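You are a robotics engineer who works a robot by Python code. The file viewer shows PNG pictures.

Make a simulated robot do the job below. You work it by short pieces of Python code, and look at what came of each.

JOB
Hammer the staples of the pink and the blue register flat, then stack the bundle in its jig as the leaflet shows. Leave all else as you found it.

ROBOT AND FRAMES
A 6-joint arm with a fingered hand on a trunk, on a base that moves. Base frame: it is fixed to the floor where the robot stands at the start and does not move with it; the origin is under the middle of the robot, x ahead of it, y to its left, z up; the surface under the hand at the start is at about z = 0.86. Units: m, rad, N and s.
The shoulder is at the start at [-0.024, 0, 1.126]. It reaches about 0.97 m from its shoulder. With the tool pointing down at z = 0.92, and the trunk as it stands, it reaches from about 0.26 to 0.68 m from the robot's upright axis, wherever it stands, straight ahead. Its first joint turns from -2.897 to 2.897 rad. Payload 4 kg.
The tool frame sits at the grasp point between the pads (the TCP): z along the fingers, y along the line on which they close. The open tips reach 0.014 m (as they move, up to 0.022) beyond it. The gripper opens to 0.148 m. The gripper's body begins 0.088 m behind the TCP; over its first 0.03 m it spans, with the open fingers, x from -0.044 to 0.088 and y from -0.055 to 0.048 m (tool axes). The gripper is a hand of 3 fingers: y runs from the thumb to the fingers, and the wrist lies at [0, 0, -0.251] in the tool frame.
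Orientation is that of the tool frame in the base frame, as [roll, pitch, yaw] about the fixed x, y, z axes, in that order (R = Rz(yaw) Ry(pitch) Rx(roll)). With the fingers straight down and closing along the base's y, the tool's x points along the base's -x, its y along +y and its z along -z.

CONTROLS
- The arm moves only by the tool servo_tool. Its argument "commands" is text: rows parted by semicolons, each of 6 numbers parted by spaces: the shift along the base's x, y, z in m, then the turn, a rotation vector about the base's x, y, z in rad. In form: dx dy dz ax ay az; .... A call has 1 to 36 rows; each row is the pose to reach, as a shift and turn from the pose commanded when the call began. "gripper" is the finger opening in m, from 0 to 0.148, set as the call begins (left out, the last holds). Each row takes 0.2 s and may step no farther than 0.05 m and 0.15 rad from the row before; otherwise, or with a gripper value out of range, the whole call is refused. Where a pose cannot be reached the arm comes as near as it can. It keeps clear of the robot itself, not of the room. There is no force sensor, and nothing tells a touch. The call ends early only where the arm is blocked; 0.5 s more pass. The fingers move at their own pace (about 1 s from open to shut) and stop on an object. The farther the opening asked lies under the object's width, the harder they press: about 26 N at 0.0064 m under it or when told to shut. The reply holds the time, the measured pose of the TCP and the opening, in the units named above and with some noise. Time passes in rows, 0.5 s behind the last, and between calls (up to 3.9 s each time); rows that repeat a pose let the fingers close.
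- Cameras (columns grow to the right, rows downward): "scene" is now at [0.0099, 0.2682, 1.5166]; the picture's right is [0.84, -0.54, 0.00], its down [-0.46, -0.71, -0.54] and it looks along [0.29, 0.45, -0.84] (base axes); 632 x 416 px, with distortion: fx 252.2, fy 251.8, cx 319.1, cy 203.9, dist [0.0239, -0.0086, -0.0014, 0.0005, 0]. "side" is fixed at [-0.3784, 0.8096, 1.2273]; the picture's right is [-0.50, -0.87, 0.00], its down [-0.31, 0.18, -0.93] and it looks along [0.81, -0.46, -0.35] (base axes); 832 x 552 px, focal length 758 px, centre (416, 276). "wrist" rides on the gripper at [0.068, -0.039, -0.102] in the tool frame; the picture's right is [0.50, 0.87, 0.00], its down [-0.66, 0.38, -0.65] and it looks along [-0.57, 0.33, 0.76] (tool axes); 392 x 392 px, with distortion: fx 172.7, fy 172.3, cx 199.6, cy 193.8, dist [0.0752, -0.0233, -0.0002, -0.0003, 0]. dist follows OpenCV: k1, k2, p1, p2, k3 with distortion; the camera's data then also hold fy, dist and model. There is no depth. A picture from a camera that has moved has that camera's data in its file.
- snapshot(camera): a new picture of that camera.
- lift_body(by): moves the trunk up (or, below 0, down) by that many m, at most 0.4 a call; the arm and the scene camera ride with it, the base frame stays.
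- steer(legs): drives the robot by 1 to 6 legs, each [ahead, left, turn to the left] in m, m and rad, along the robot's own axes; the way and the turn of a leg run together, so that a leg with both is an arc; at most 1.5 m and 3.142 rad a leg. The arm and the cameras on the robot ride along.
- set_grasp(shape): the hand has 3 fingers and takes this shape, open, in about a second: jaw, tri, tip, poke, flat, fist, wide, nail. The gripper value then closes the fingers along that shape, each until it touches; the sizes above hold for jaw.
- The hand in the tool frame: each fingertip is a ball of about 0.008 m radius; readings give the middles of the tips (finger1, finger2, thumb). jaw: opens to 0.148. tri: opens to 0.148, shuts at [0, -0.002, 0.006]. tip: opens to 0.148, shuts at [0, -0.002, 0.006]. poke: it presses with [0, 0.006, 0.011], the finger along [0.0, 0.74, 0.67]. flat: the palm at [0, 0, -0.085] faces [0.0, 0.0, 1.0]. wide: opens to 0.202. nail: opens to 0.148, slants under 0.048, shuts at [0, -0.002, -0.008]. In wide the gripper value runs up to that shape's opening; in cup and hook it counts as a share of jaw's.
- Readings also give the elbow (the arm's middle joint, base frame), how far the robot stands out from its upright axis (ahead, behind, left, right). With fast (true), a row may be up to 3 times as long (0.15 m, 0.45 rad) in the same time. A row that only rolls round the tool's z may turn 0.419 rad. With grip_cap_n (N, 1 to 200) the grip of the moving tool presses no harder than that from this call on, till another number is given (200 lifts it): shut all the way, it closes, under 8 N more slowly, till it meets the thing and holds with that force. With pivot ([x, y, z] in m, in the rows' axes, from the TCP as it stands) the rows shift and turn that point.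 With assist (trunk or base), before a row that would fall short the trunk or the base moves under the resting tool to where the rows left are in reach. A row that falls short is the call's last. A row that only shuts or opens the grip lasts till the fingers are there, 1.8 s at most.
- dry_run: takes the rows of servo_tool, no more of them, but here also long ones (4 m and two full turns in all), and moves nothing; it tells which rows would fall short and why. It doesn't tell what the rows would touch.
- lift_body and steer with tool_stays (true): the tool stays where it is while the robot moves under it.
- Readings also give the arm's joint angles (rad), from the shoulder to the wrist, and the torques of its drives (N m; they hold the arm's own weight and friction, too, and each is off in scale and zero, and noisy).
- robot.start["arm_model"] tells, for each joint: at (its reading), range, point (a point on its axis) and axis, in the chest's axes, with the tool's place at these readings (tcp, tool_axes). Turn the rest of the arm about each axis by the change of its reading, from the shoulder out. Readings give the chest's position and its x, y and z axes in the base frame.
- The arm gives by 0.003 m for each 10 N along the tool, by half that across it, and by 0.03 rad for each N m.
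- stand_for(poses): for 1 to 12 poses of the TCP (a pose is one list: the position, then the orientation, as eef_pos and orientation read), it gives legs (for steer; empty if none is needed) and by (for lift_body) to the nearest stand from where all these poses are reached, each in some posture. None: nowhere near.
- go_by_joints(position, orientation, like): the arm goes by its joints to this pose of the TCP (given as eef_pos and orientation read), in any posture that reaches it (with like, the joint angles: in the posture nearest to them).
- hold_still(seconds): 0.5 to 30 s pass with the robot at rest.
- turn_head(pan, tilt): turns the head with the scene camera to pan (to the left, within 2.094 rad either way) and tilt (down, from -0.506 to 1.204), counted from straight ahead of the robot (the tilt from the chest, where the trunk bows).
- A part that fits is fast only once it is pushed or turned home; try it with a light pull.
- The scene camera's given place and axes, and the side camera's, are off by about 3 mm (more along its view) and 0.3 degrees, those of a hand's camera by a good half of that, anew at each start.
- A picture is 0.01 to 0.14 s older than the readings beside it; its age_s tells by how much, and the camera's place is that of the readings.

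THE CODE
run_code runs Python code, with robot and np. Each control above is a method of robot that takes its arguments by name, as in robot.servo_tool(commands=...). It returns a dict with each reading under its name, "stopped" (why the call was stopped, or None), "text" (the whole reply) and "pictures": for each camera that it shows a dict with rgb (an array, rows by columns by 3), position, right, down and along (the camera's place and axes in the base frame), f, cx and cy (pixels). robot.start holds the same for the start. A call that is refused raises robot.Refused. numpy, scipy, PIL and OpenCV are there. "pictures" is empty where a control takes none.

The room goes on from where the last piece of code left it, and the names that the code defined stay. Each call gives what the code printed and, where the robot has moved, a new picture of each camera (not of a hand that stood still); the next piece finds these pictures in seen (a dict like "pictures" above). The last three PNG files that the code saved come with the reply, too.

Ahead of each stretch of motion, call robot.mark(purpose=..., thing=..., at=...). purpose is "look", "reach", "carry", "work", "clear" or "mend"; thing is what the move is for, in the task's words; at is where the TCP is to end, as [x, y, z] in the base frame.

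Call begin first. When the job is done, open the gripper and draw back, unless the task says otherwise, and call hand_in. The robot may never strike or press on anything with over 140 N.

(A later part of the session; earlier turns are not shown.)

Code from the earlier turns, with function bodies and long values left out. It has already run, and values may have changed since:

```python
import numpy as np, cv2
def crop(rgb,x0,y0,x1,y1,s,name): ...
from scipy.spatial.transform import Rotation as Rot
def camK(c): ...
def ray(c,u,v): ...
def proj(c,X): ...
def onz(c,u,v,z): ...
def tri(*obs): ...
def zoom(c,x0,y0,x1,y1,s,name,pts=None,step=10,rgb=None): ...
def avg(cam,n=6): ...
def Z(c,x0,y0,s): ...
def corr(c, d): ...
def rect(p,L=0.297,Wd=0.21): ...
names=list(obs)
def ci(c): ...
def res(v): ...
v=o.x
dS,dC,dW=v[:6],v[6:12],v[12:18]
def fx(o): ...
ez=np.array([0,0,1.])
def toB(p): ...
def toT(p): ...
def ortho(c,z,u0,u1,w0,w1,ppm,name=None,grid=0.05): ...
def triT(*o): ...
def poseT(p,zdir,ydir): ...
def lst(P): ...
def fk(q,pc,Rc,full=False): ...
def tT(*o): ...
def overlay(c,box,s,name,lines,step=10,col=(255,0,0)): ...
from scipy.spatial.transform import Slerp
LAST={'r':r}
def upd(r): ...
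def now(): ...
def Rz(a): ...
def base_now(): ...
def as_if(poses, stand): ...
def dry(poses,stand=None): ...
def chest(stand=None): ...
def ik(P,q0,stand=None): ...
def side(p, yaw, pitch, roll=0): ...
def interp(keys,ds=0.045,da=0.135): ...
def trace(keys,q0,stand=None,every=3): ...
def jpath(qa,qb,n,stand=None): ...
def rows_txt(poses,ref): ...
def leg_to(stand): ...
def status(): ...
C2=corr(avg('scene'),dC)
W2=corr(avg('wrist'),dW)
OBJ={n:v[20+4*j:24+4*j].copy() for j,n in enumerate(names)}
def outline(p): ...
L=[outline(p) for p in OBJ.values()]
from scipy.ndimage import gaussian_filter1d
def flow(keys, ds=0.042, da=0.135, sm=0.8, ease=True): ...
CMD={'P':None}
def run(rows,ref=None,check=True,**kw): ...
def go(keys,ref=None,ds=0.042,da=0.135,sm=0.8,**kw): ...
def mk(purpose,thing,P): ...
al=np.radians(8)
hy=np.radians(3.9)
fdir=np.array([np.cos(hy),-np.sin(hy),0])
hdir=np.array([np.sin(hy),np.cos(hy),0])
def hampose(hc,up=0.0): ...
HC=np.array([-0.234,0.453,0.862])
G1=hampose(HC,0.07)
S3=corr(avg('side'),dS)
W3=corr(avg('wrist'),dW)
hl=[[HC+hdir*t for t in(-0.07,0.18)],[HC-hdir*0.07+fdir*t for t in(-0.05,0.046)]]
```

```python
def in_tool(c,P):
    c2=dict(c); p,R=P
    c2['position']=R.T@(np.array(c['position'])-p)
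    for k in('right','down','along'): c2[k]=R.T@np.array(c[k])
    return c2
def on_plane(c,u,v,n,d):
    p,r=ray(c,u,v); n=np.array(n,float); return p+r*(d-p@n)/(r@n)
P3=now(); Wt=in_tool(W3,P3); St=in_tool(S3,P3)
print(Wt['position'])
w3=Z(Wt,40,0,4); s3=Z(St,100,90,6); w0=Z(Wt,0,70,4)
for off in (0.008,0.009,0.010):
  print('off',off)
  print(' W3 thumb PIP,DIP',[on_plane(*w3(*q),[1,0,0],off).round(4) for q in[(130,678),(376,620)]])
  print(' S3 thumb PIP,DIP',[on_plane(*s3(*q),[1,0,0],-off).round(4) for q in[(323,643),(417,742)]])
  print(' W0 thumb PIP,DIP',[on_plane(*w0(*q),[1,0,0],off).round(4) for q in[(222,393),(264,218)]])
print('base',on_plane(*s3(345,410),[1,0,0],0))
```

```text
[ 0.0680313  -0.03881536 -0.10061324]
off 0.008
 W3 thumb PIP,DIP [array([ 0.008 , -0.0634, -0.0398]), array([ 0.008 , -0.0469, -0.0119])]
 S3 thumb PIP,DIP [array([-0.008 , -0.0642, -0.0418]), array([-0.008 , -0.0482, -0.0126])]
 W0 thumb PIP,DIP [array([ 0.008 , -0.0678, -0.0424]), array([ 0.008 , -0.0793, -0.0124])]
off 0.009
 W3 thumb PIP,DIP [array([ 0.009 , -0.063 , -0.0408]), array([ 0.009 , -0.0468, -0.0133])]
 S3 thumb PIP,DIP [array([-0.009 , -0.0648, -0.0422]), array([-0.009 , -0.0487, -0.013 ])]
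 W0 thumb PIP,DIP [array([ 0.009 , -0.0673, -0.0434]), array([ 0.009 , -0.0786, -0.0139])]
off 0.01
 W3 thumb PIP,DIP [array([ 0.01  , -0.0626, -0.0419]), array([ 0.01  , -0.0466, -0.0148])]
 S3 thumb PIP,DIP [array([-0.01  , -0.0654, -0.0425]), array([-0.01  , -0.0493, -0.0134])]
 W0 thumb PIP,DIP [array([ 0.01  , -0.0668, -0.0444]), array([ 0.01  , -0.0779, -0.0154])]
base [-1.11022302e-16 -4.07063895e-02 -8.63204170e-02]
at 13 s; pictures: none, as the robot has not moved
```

```python
def hampose(hc,up=0.0):
    zd=fdir*np.sin(al)-ez*np.cos(al); yd=fdir*np.cos(al)+ez*np.sin(al)
    p=np.array(hc)+yd*0.0065-zd*0.004+ez*up
    return poseT(p,zd,yd)
HC=np.array([-0.2338,0.453,0.862])
G=hampose(HC)
mk("reach","hammer",G)
go([hampose(HC,0.03),G],ds=0.025,gripper=0.05)
run([G],ref=G,gripper=0.0)
print(LAST['r']['text'])
```

```text
t 14.0 stopped None | TCP [-0.2282  0.4526  0.8681] z [ 0.144 -0.009 -0.99 ] y [ 0.987 -0.066  0.144] | grip 0.0499 [[0.0279, 0.0172, 0.0057], [-0.0284, 0.0157, 0.0061], [-0.0001, -0.0319, 0.0054]]
  base [-0.404 -0.197] 0.006 q [0.206, 1.061, 0.0, 0.817, -0.129, 1.114, 1.492] tau [1.69, -21.42, -0.29, -6.36, -0.21, -0.23, -0.01] chest z 1.1287
t 15.3 stopped None | TCP [-0.228   0.4524  0.8679] z [ 0.144 -0.009 -0.99 ] y [ 0.987 -0.066  0.144] | grip 0.0312 [[0.0165, 0.0102, 0.0074], [-0.0205, 0.0124, 0.0055], [0.0003, -0.0251, 0.005]]
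  base [-0.404 -0.197] 0.006 q [0.206, 1.063, 0.0, 0.819, -0.129, 1.112, 1.492] tau [0.53, -22.07, -0.33, -7.12, -0.11, 0.09, 0.0] chest z 1.1287
time: 15.3
eef_pos: [0.6664, 0.5599, 0.8679]
orientation: [2.997, -0.001, 0.367]
gripper_width: 0.0312
shape: jaw
fingertips: [[0.0165, 0.0102, 0.0074], [-0.0205, 0.0124, 0.0055], [0.0003, -0.0251, 0.005]]
joint angles: [0.206, 1.063, 0.0, 0.819, -0.129, 1.112, 1.492]
joint torques: [0.53, -22.07, -0.33, -7.12, -0.11, 0.09, 0.0]
elbow: [0.3331, 0.5201, 1.2283]
joints allow a turn about the tool's z of: [1.396, -4.363]
trunk travel left (down, up): [-0.275, 0.042]
robot x, y, heading: [0.0032, 0.4467, 0.44]
stands out: [0.748, 0.278, 0.353, 0.26]
chest position: [-0.0461, 0.4222, 1.1287]
chest axes: [[0.8985, 0.4187, -0.1319], [-0.4223, 0.9064, 0.0], [0.1196, 0.0557, 0.9913]]
head pan, tilt: [-0.3, 0.852]
at 15 s; pictures: scene, wrist, side
```

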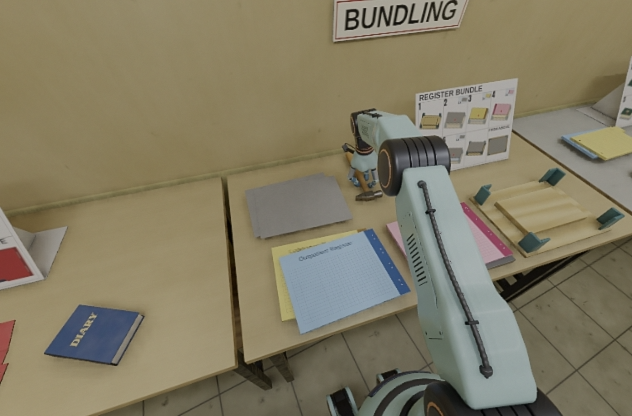

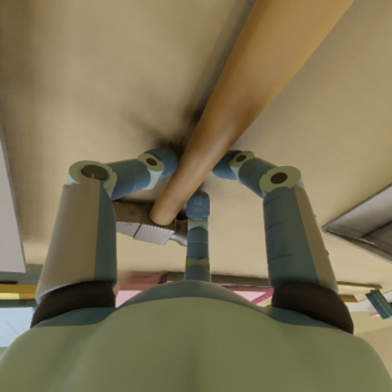

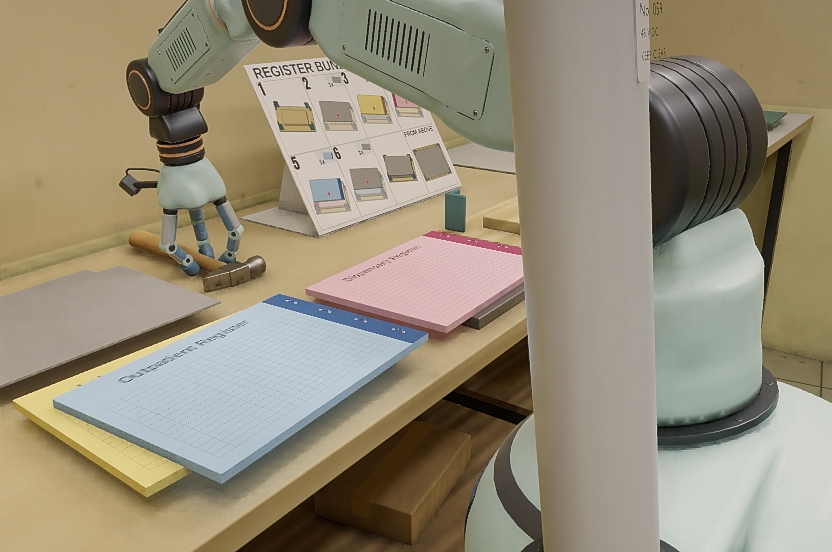

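```python
def grab():
    global Sx,Cx,Wx
    Sx=corr(avg('side',4),dS); Cx=corr(avg('scene',4),dC); Wx=corr(avg('wrist',4),dW)
grab(); Wg=Wx; Pg=now()
mk("carry","hammer",side([0.04,0.15,0.99],-90,10))
go([hampose(HC+[0.005,-0.02,0],0.08)],ref=G,ds=0.03)
grab()
zoom(Wg,80,100,320,290,5,'a.png');zoom(Wx,80,100,320,290,5,'b.png');zoom(Sx,100,90,300,300,5,'c.png')
```

```text
t 16.6 stopped None | TCP [-0.2231  0.4337  0.9486] z [ 0.146 -0.009 -0.989] y [ 0.987 -0.066  0.146] | grip 0.0131 [[0.0019, 0.0012, 0.0051], [-0.0138, 0.0074, 0.0056], [-0.0004, -0.0188, 0.006]]
  base [-0.404 -0.197] 0.006 q [0.222, 0.885, 0.0, 0.944, -0.126, 1.161, 1.471] tau [0.71, -22.73, -0.36, -7.91, -0.17, -0.03, 0.04] chest z 1.1286
at 17 s; pictures: scene, wrist, side, a.png, b.png, c.png
```

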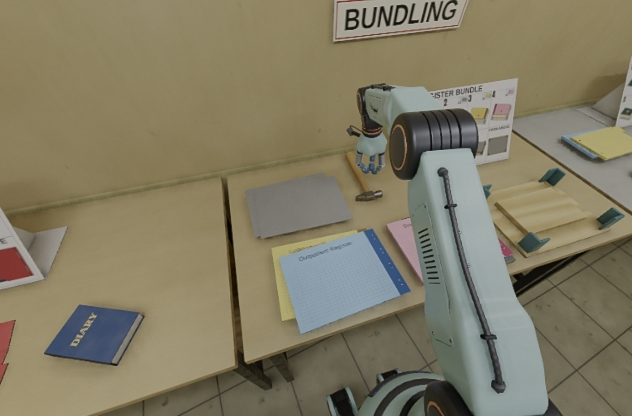

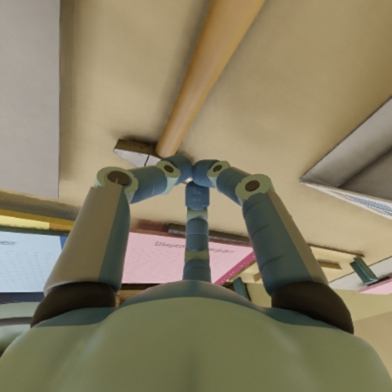

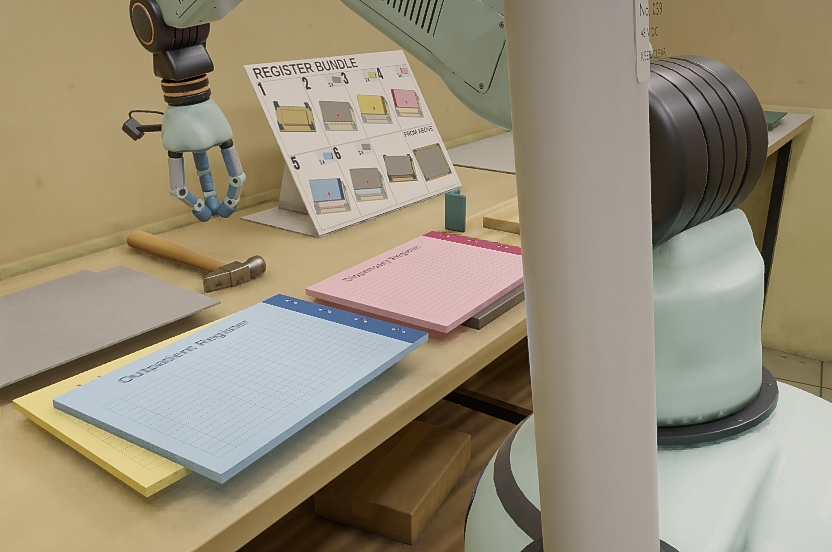

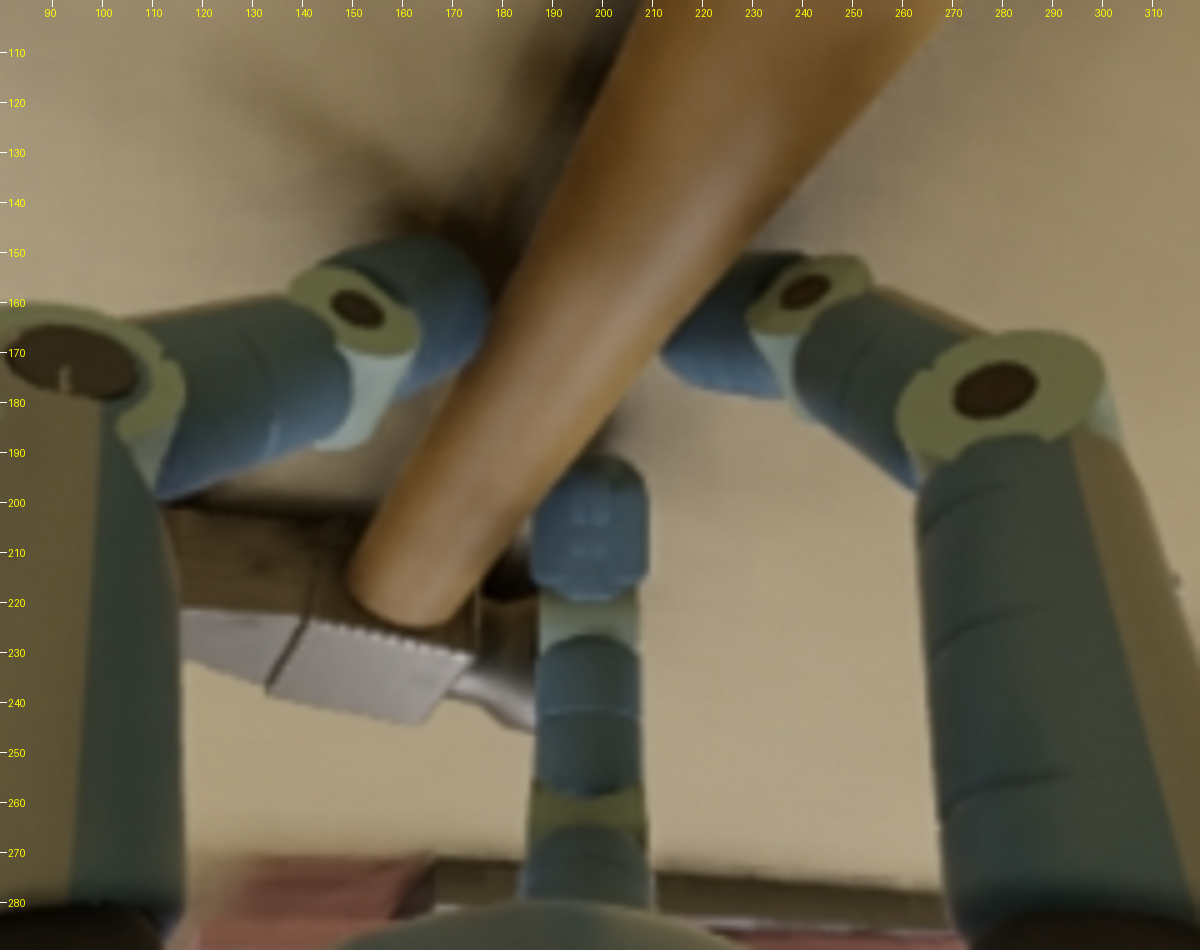

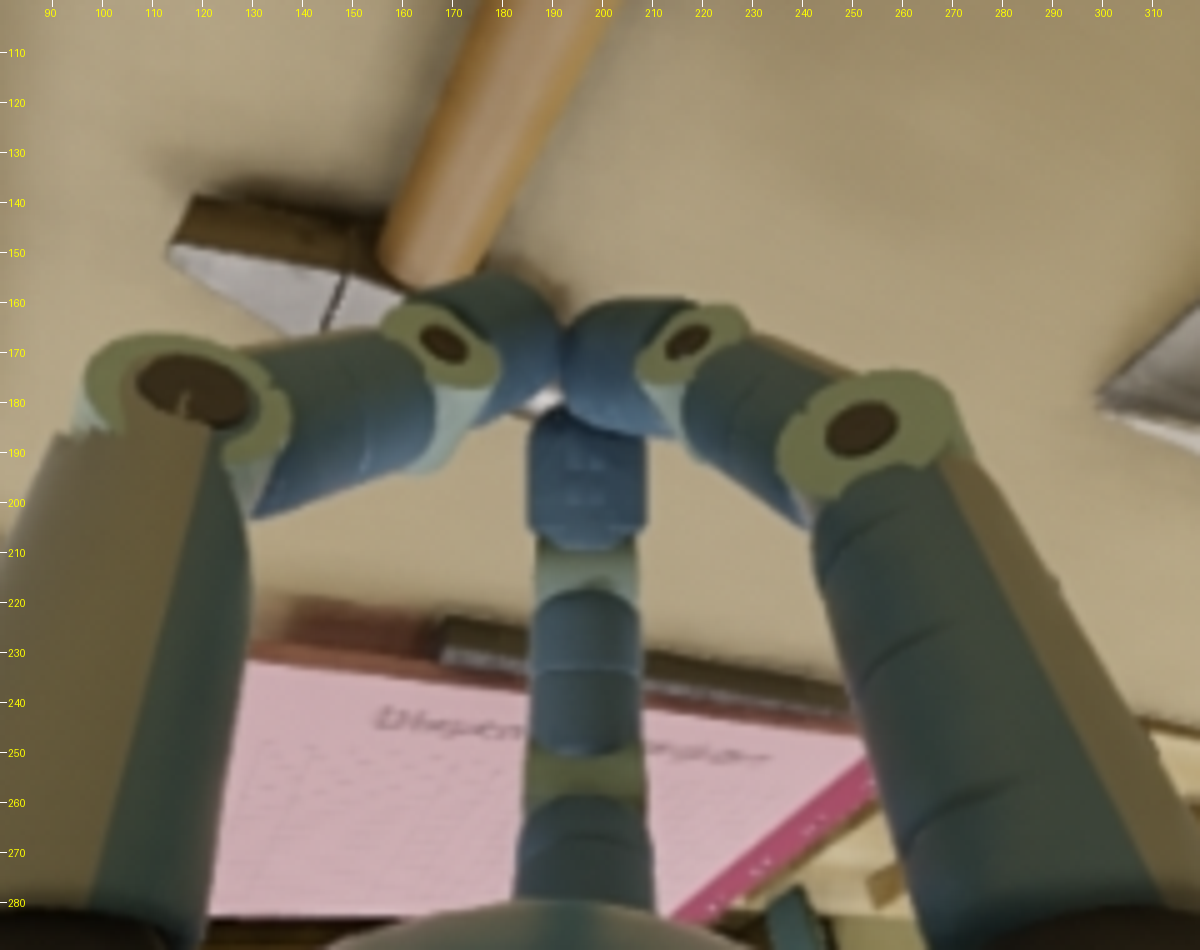

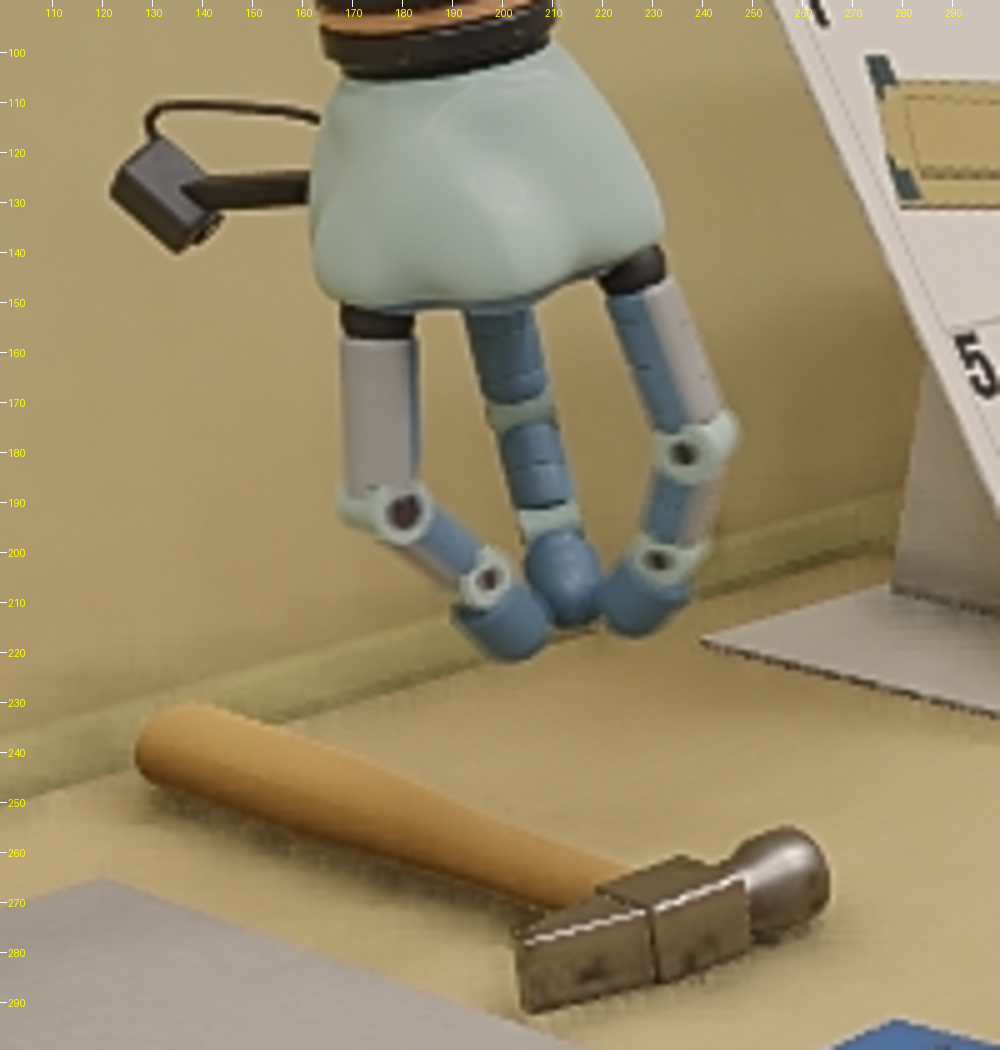

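```python
def ring(c,a,b,r,n=16): return [np.array(c)+r*(np.cos(t)*a+np.sin(t)*b) for t in np.linspace(0,2*np.pi,n+1)]
def edges(c,rows,x0,x1):
    out=[]
    for y in rows:
        im=c['rgb'][y,x0:x1].astype(float); s=(im[:,0]-im[:,2])/(im.sum(1)+1)
        k=np.where(s>(s.max()+np.median(s))/2)[0]; out.append((y+.5,x0+k.min(),x0+k.max()+1))
    return out
E1=edges(Wx,[20,50,80,110,135],120,300); print(E1)
for y,a,b in E1: print(toT(onz(Wx,a,y,0.861)).round(4),toT(onz(Wx,b,y,0.861)).round(4),toT(onz(Wx,(a+b)/2,y,0.861)).round(4))
ortho(Wx,0.873,-0.31,-0.17,0.34,0.56,5000,'a.png',grid=0.01)
ortho(W3,0.873,-0.31,-0.17,0.34,0.56,5000,'b.png',grid=0.01)
sx=Z(Sx,100,90,5); wx=Z(Wx,80,100,5); w3b=Z(W3,40,0,4); s3b=Z(S3,115,215,7)
print('block top corner peen/handle side',tT(sx(595,890),wx(348,275)))
print('old: block top peen/handle',tT(s3b(727,368),w3b(476,702)),'peen/outer',tT(s3b(803,400),w3b(446,756)),'face/handle',tT(s3b(848,323),w3b(568,738)),'face/outer',tT(s3b(938,355),w3b(533,787)))
print('peen end top handle side',tT(sx(515,932),wx(170,246)))
```

```text
[(20.5, np.int64(204), np.int64(219)), (50.5, np.int64(194), np.int64(205)), (80.5, np.int64(184), np.int64(214)), (110.5, np.int64(172), np.int64(179)), (135.5, np.int64(161), np.int64(184))]
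[-0.2474  0.5116  0.861 ] [-0.2373  0.5165  0.861 ] [-0.2424  0.514   0.861 ]
[-0.247   0.4934  0.861 ] [-0.239   0.4973  0.861 ] [-0.243   0.4953  0.861 ]
[-0.2467  0.4716  0.861 ] [-0.2221  0.483   0.861 ] [-0.2345  0.4773  0.861 ]
[-0.2479  0.4439  0.861 ] [-0.2417  0.4467  0.861 ] [-0.2448  0.4453  0.861 ]
[-0.25   0.415  0.861] [-0.2272  0.4249  0.861 ] [-0.2387  0.4199  0.861 ]
block top corner peen/handle side (array([-0.2568,  0.3943,  0.8714]), [[0.8, -0.4], [-0.7, -0.9]])
old: block top peen/handle (array([-0.2552,  0.3969,  0.871 ]), [[0.6, -0.4], [-0.5, -0.7]]) peen/outer (array([-0.2574,  0.3725,  0.8703]), [[0.7, -0.5], [-0.5, -0.7]]) face/handle (array([-0.2257,  0.3947,  0.8725]), [[0.7, -0.6], [-0.6, -0.8]]) face/outer (array([-0.2271,  0.3685,  0.871 ]), [[0.2, -0.2], [-0.2, -0.3]])
peen end top handle side (array([-0.2909,  0.3868,  0.871 ]), [[0.6, -0.2], [-0.6, -0.6]])
at 17 s; pictures: a.png, b.png
```

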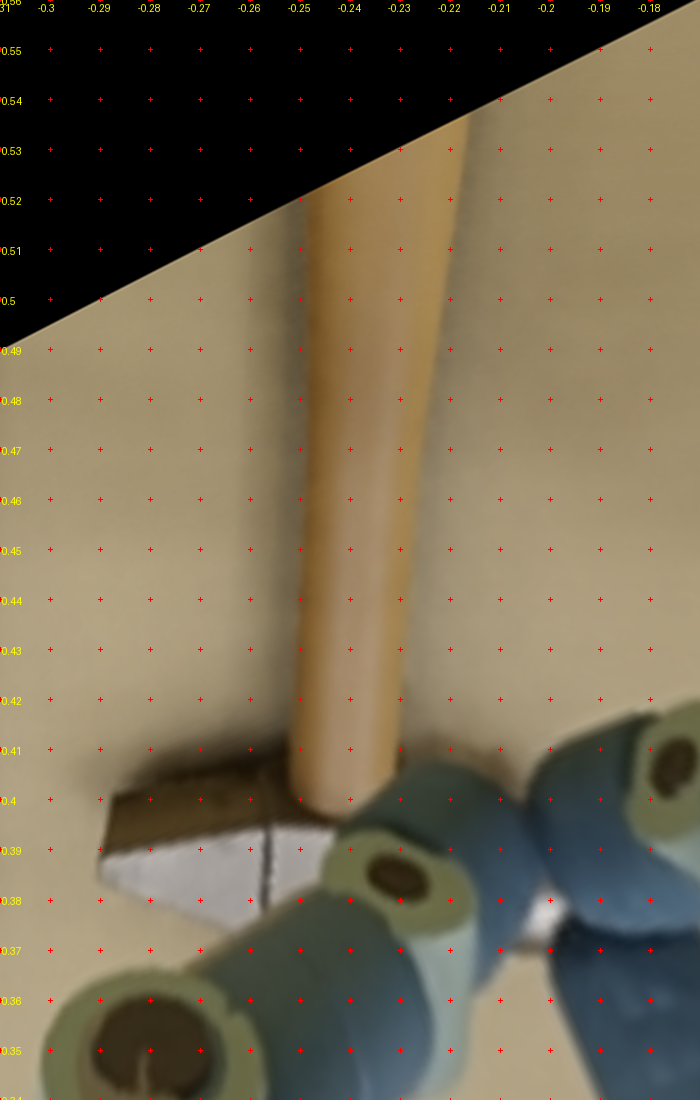

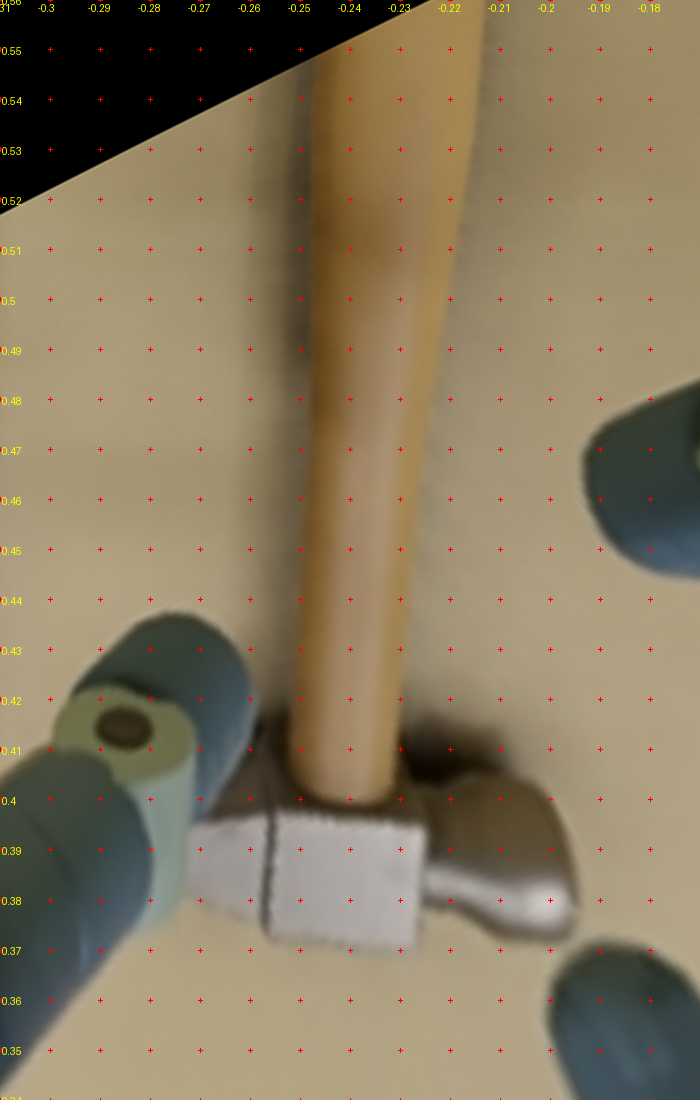

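```python
al=np.radians(2); hy=np.radians(3.5)
fdir=np.array([np.cos(hy),-np.sin(hy),0]); hdir=np.array([np.sin(hy),np.cos(hy),0])
def hampose(hc,up=0.0):
    zd=fdir*np.sin(al)-ez*np.cos(al); yd=fdir*np.cos(al)+ez*np.sin(al)
    p=np.array(hc)+yd*0.0065-zd*0.001+ez*up
    return poseT(p,zd,yd)
HC=np.array([-0.238,0.4315,0.860])
G=hampose(HC)
mk("mend","hammer",G)
go([hampose(HC,0.055),hampose(HC,0.028)],ds=0.02,gripper=0.043)
go([G],ds=0.012)
grab(); zoom(Wx,80,100,320,290,5,'a.png');zoom(Sx,140,200,280,300,8,'b.png')
```

```text
t 18.4 stopped None | TCP [-0.2324  0.43    0.8875] z [ 0.034 -0.002 -0.999] y [ 0.997 -0.068  0.034] | grip 0.0416 [[0.0253, 0.0149, 0.0061], [-0.0255, 0.0153, 0.0059], [0.0003, -0.0291, 0.0068]]
  base [-0.404 -0.197] 0.006 q [0.248, 0.958, 0.0, 0.97, -0.003, 1.077, 1.396] tau [0.66, -24.2, -0.22, -7.32, -0.08, -0.18, -0.02] chest z 1.1287
t 19.7 stopped None | TCP [-0.232   0.4325  0.8701] z [ 0.045 -0.014 -0.999] y [ 0.997 -0.056  0.046] | grip 0.0422 [[0.0253, 0.0149, 0.0061], [-0.0242, 0.0153, 0.0052], [0.0003, -0.0291, 0.0068]]
  base [-0.404 -0.197] 0.006 q [0.243, 1.009, 0.0, 0.922, -0.016, 1.087, 1.396] tau [0.95, -12.43, -0.35, -1.86, 0.3, -0.05, 0.09] chest z 1.1299
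at 20 s; pictures: scene, wrist, side, a.png, b.png
```

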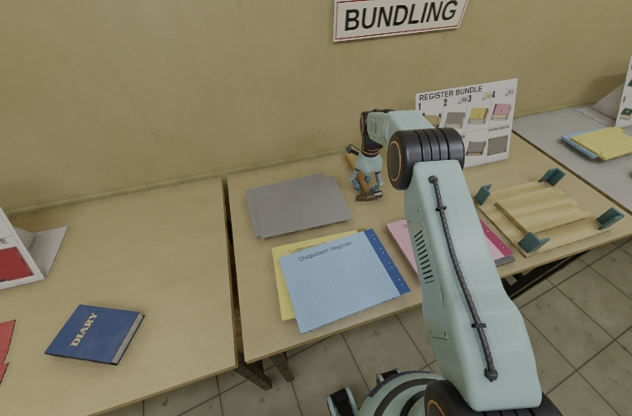

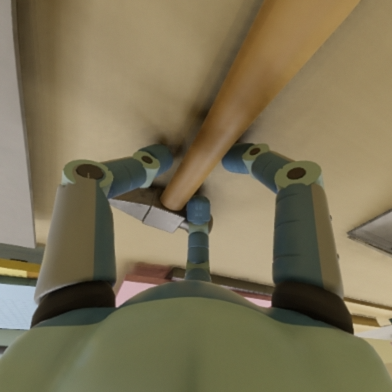

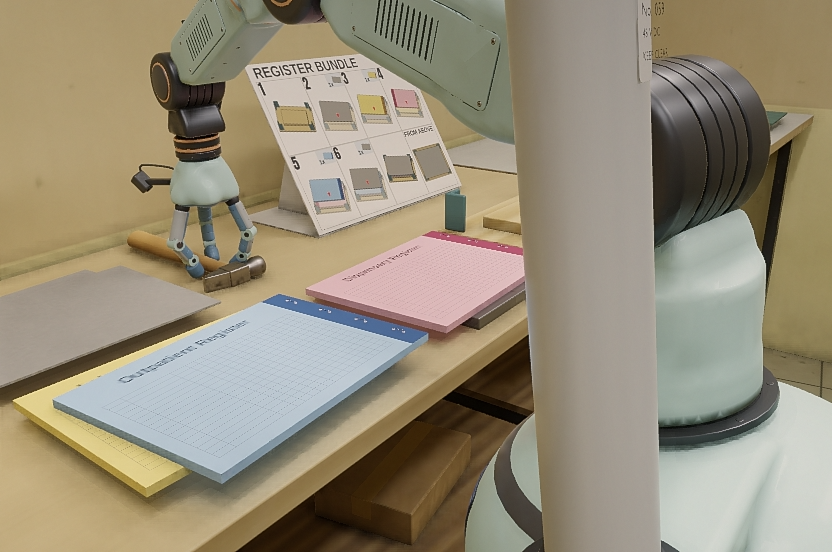

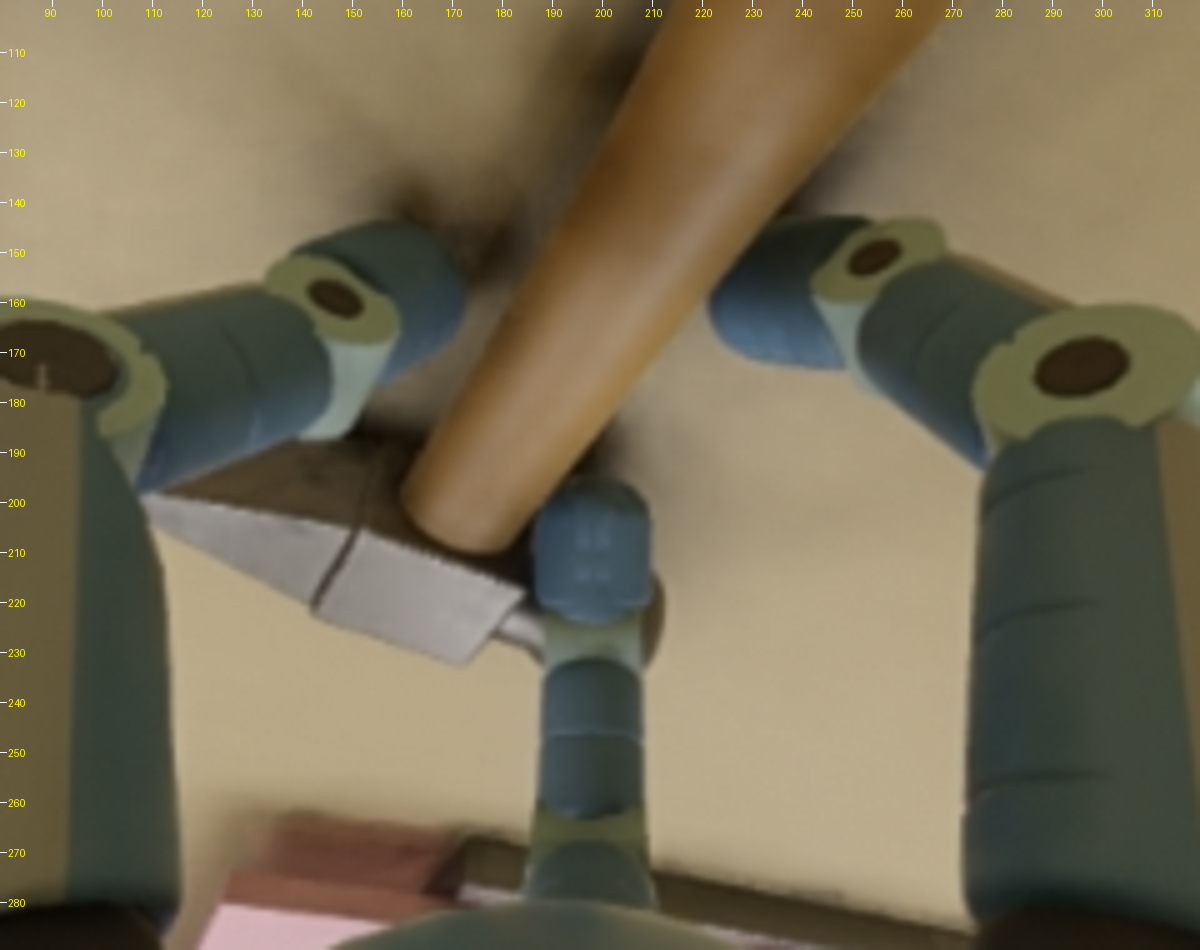

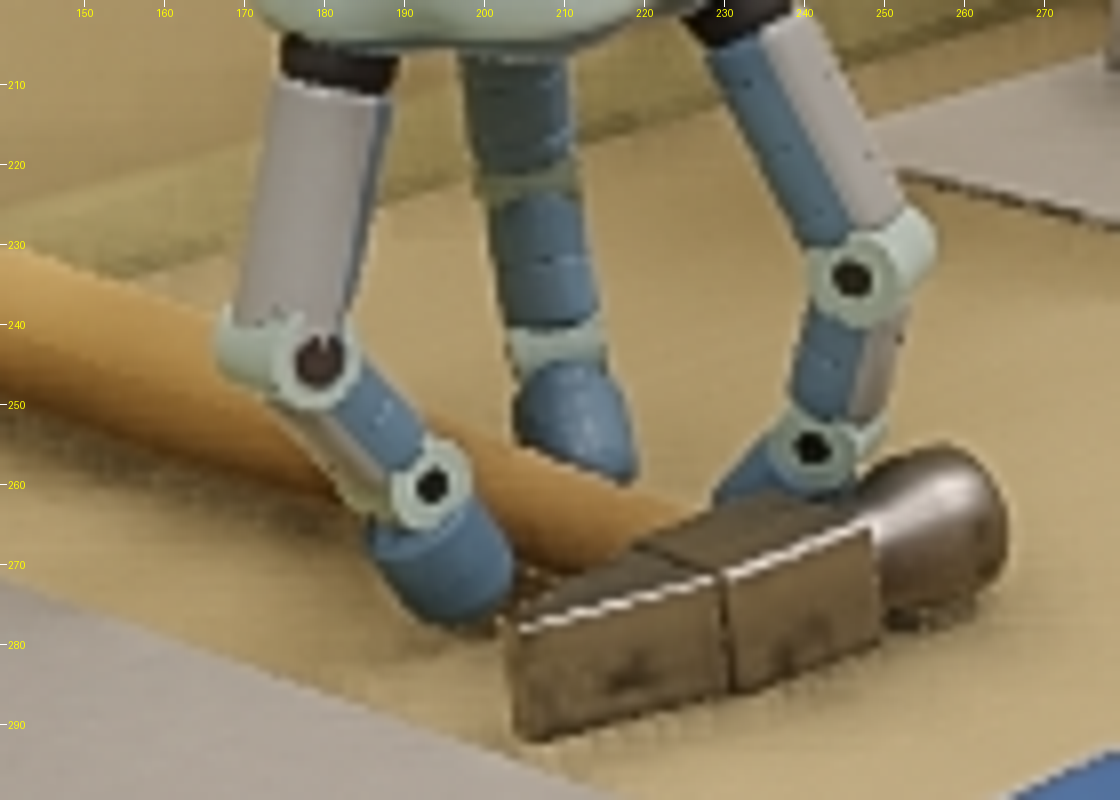

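```python
Gold=G
HC=HC+hdir*0.007
G=hampose(HC)
run([hampose(HC-hdir*0.004,0.009),hampose(HC,0.008),hampose(HC,0.003),G],ref=Gold)
```

```text
t 21.0 stopped None | TCP [-0.232   0.4402  0.8656] z [ 0.03  0.   -1.  ] y [ 0.998 -0.056  0.03 ] | grip 0.0431 [[0.0253, 0.0149, 0.0061], [-0.0249, 0.0137, 0.0058], [0.0003, -0.0291, 0.0068]]
  base [-0.404 -0.197] 0.006 q [0.248, 1.026, 0.0, 0.895, 0.003, 1.084, 1.384] tau [2.66, -19.05, -0.35, -3.89, -0.4, 0.39, -0.05] chest z 1.1298
at 21 s; pictures: scene, wrist, side
```

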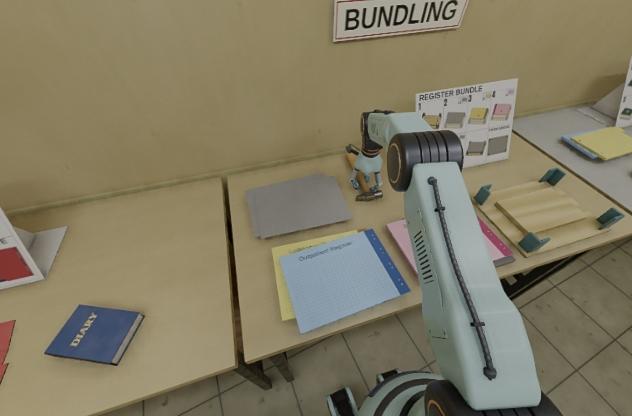

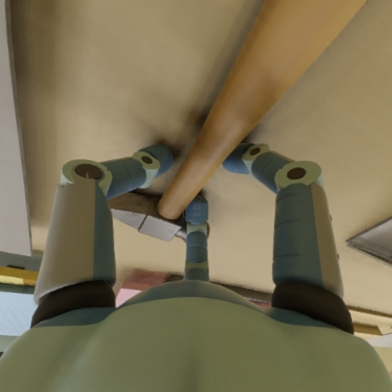

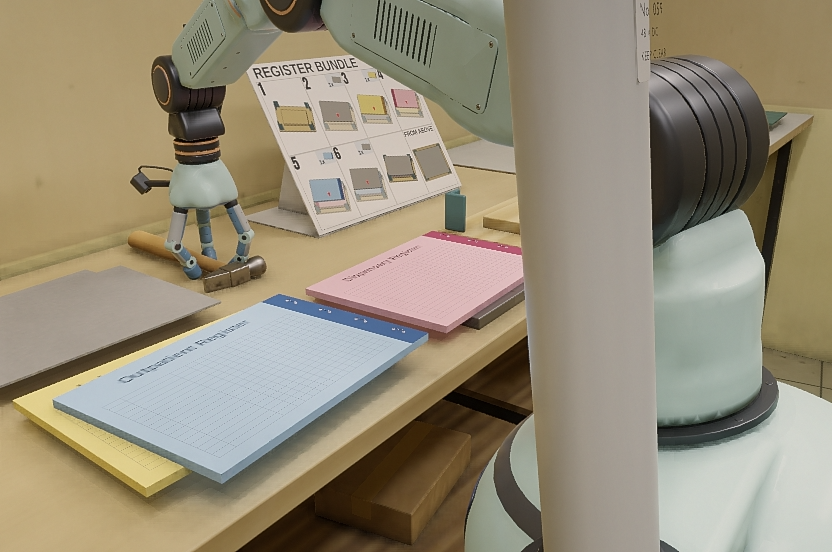

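```python
Gold=G
HC=HC+hdir*0.002
G=hampose(HC)
run([G,G],ref=Gold,gripper=0.0375)
grab(); zoom(Wx,80,100,320,290,5,'a.png');zoom(Sx,140,200,280,300,8,'b.png')
```

```text
t 21.9 stopped None | TCP [-0.2315  0.4398  0.8639] z [ 0.026 -0.001 -1.   ] y [ 0.998 -0.056  0.026] | grip 0.0339 [[0.0106, 0.0113, 0.0018], [-0.0097, 0.0098, 0.0012], [-0.0004, -0.0229, 0.0043]]
  base [-0.404 -0.197] 0.006 q [0.248, 1.035, 0.0, 0.887, 0.007, 1.086, 1.381] tau [1.29, -20.99, -0.12, -6.08, -0.13, -0.38, -0.05] chest z 1.1298
at 22 s; pictures: scene, wrist, side, a.png, b.png
```

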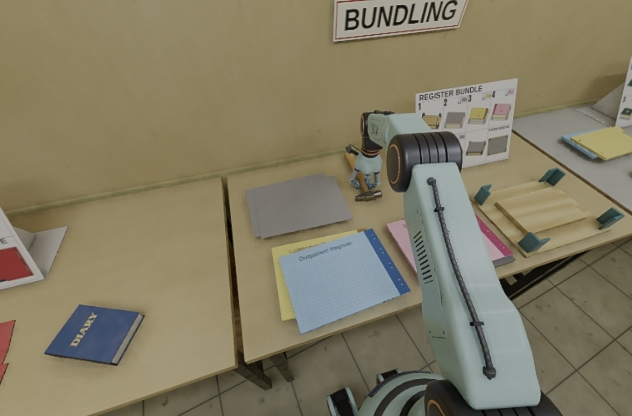

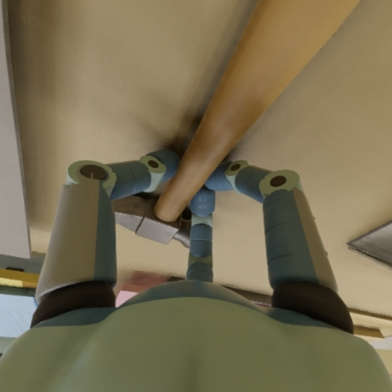

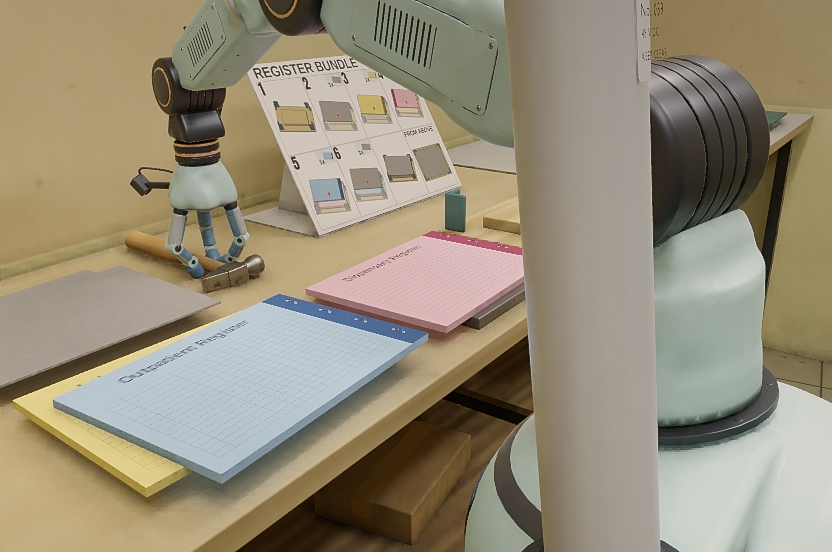

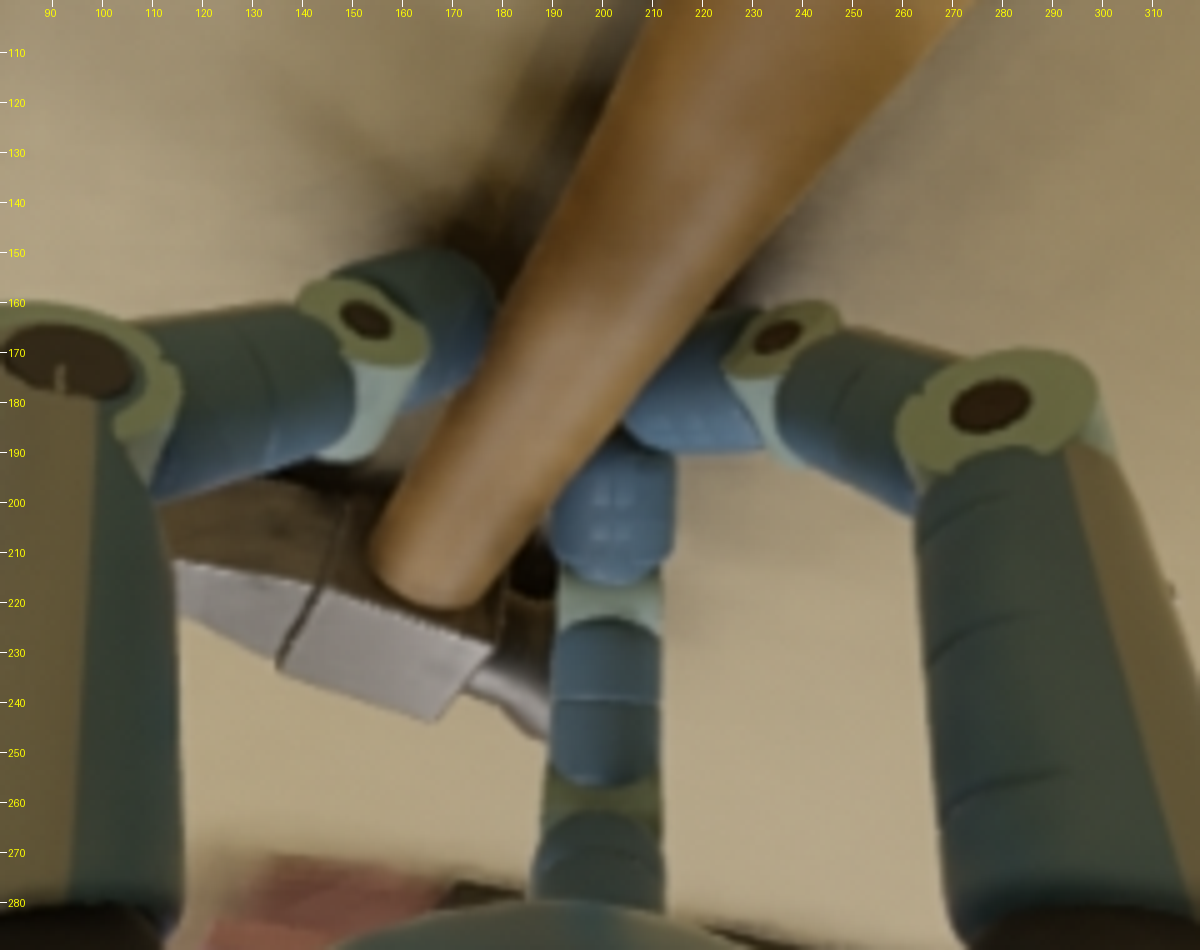

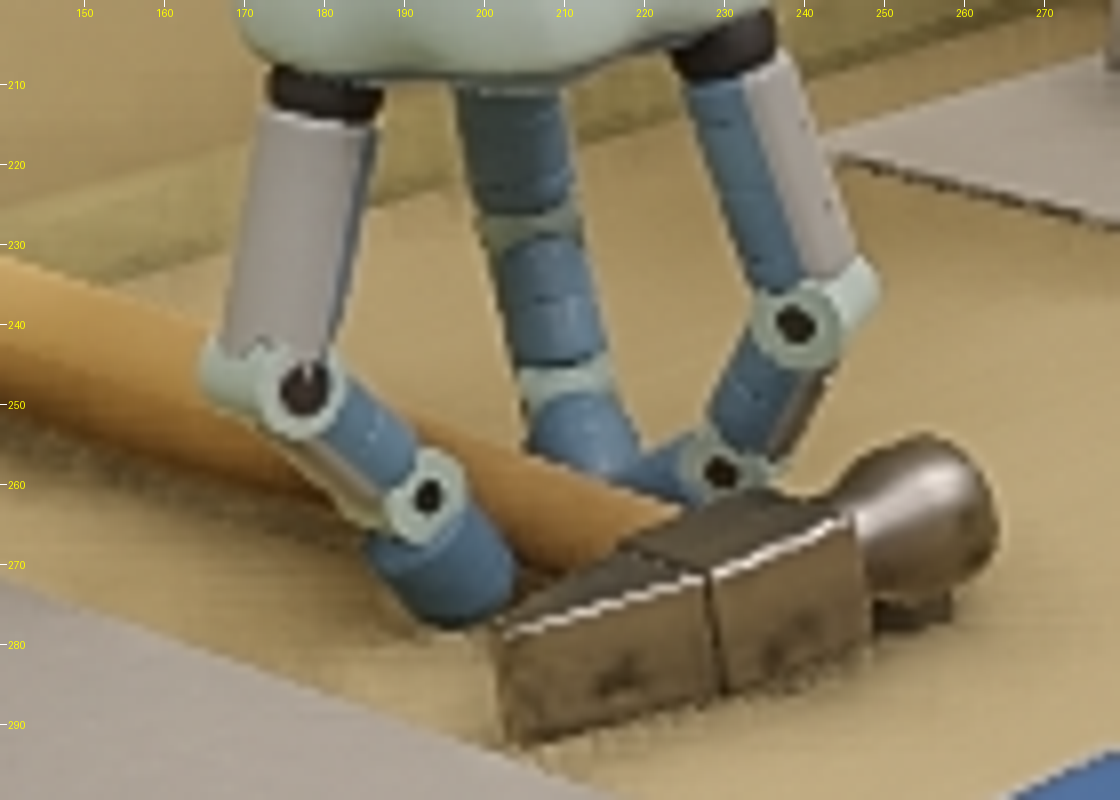

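```python
def Tpose(hc,hyaw,alpha=3,up=0.0,off=0.011,ztip=0.8595):
    # hc: head centre (u,w); face toward -x of the tool, handle toward +y
    a=np.radians(alpha);h=np.radians(hyaw)
    f=np.array([np.cos(h),-np.sin(h),0]); hd=np.array([np.sin(h),np.cos(h),0])
    zd=f*np.sin(a)-ez*np.cos(a)
    c=np.array([hc[0],hc[1],ztip])+hd*off
    return poseT(c-zd*0.006+ez*up,zd,hd)
HH=np.array([-0.2435,0.3815]); HY=2.8
mk("mend","hammer",Tpose(HH,HY))
U1=hampose(HC,0.003)
run([U1,U1],ref=G,gripper=0.047)
go([hampose(HC,0.05),Tpose(HH,HY,up=0.04)],ref=U1,sm=0.6)
grab()
ortho(Wx,0.871,-0.31,-0.17,0.34,0.50,6000,'a.png',grid=0.01)
zoom(Sx,140,160,300,300,7,'b.png')
```

```text
t 22.8 stopped None | TCP [-0.2314  0.4414  0.8649] z [ 0.032 -0.001 -1.   ] y [ 0.998 -0.06   0.032] | grip 0.0478 [[0.0215, 0.0153, 0.0051], [-0.0221, 0.0142, 0.0046], [0.0001, -0.0315, 0.0044]]
  base [-0.404 -0.197] 0.006 q [0.246, 1.035, 0.0, 0.881, 0.002, 1.089, 1.386] tau [0.97, -22.71, -0.23, -6.57, 0.13, 0.04, -0.04] chest z 1.1298
t 26.0 stopped None | TCP [-0.2437  0.3918  0.9054] z [ 0.052 -0.003 -0.999] y [ 0.045  0.999 -0.001] | grip 0.0471 [[0.0266, 0.0155, 0.0063], [-0.0267, 0.0158, 0.0057], [0.0005, -0.031, 0.0065]]
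  base [-0.404 -0.197] 0.006 q [0.241, 0.812, 0.0, 1.216, -0.021, 0.974, -0.178] tau [0.83, -22.55, -0.13, -7.42, -0.16, -0.11, -0.01] chest z 1.1298
at 26 s; pictures: scene, wrist, side, a.png, b.png
```

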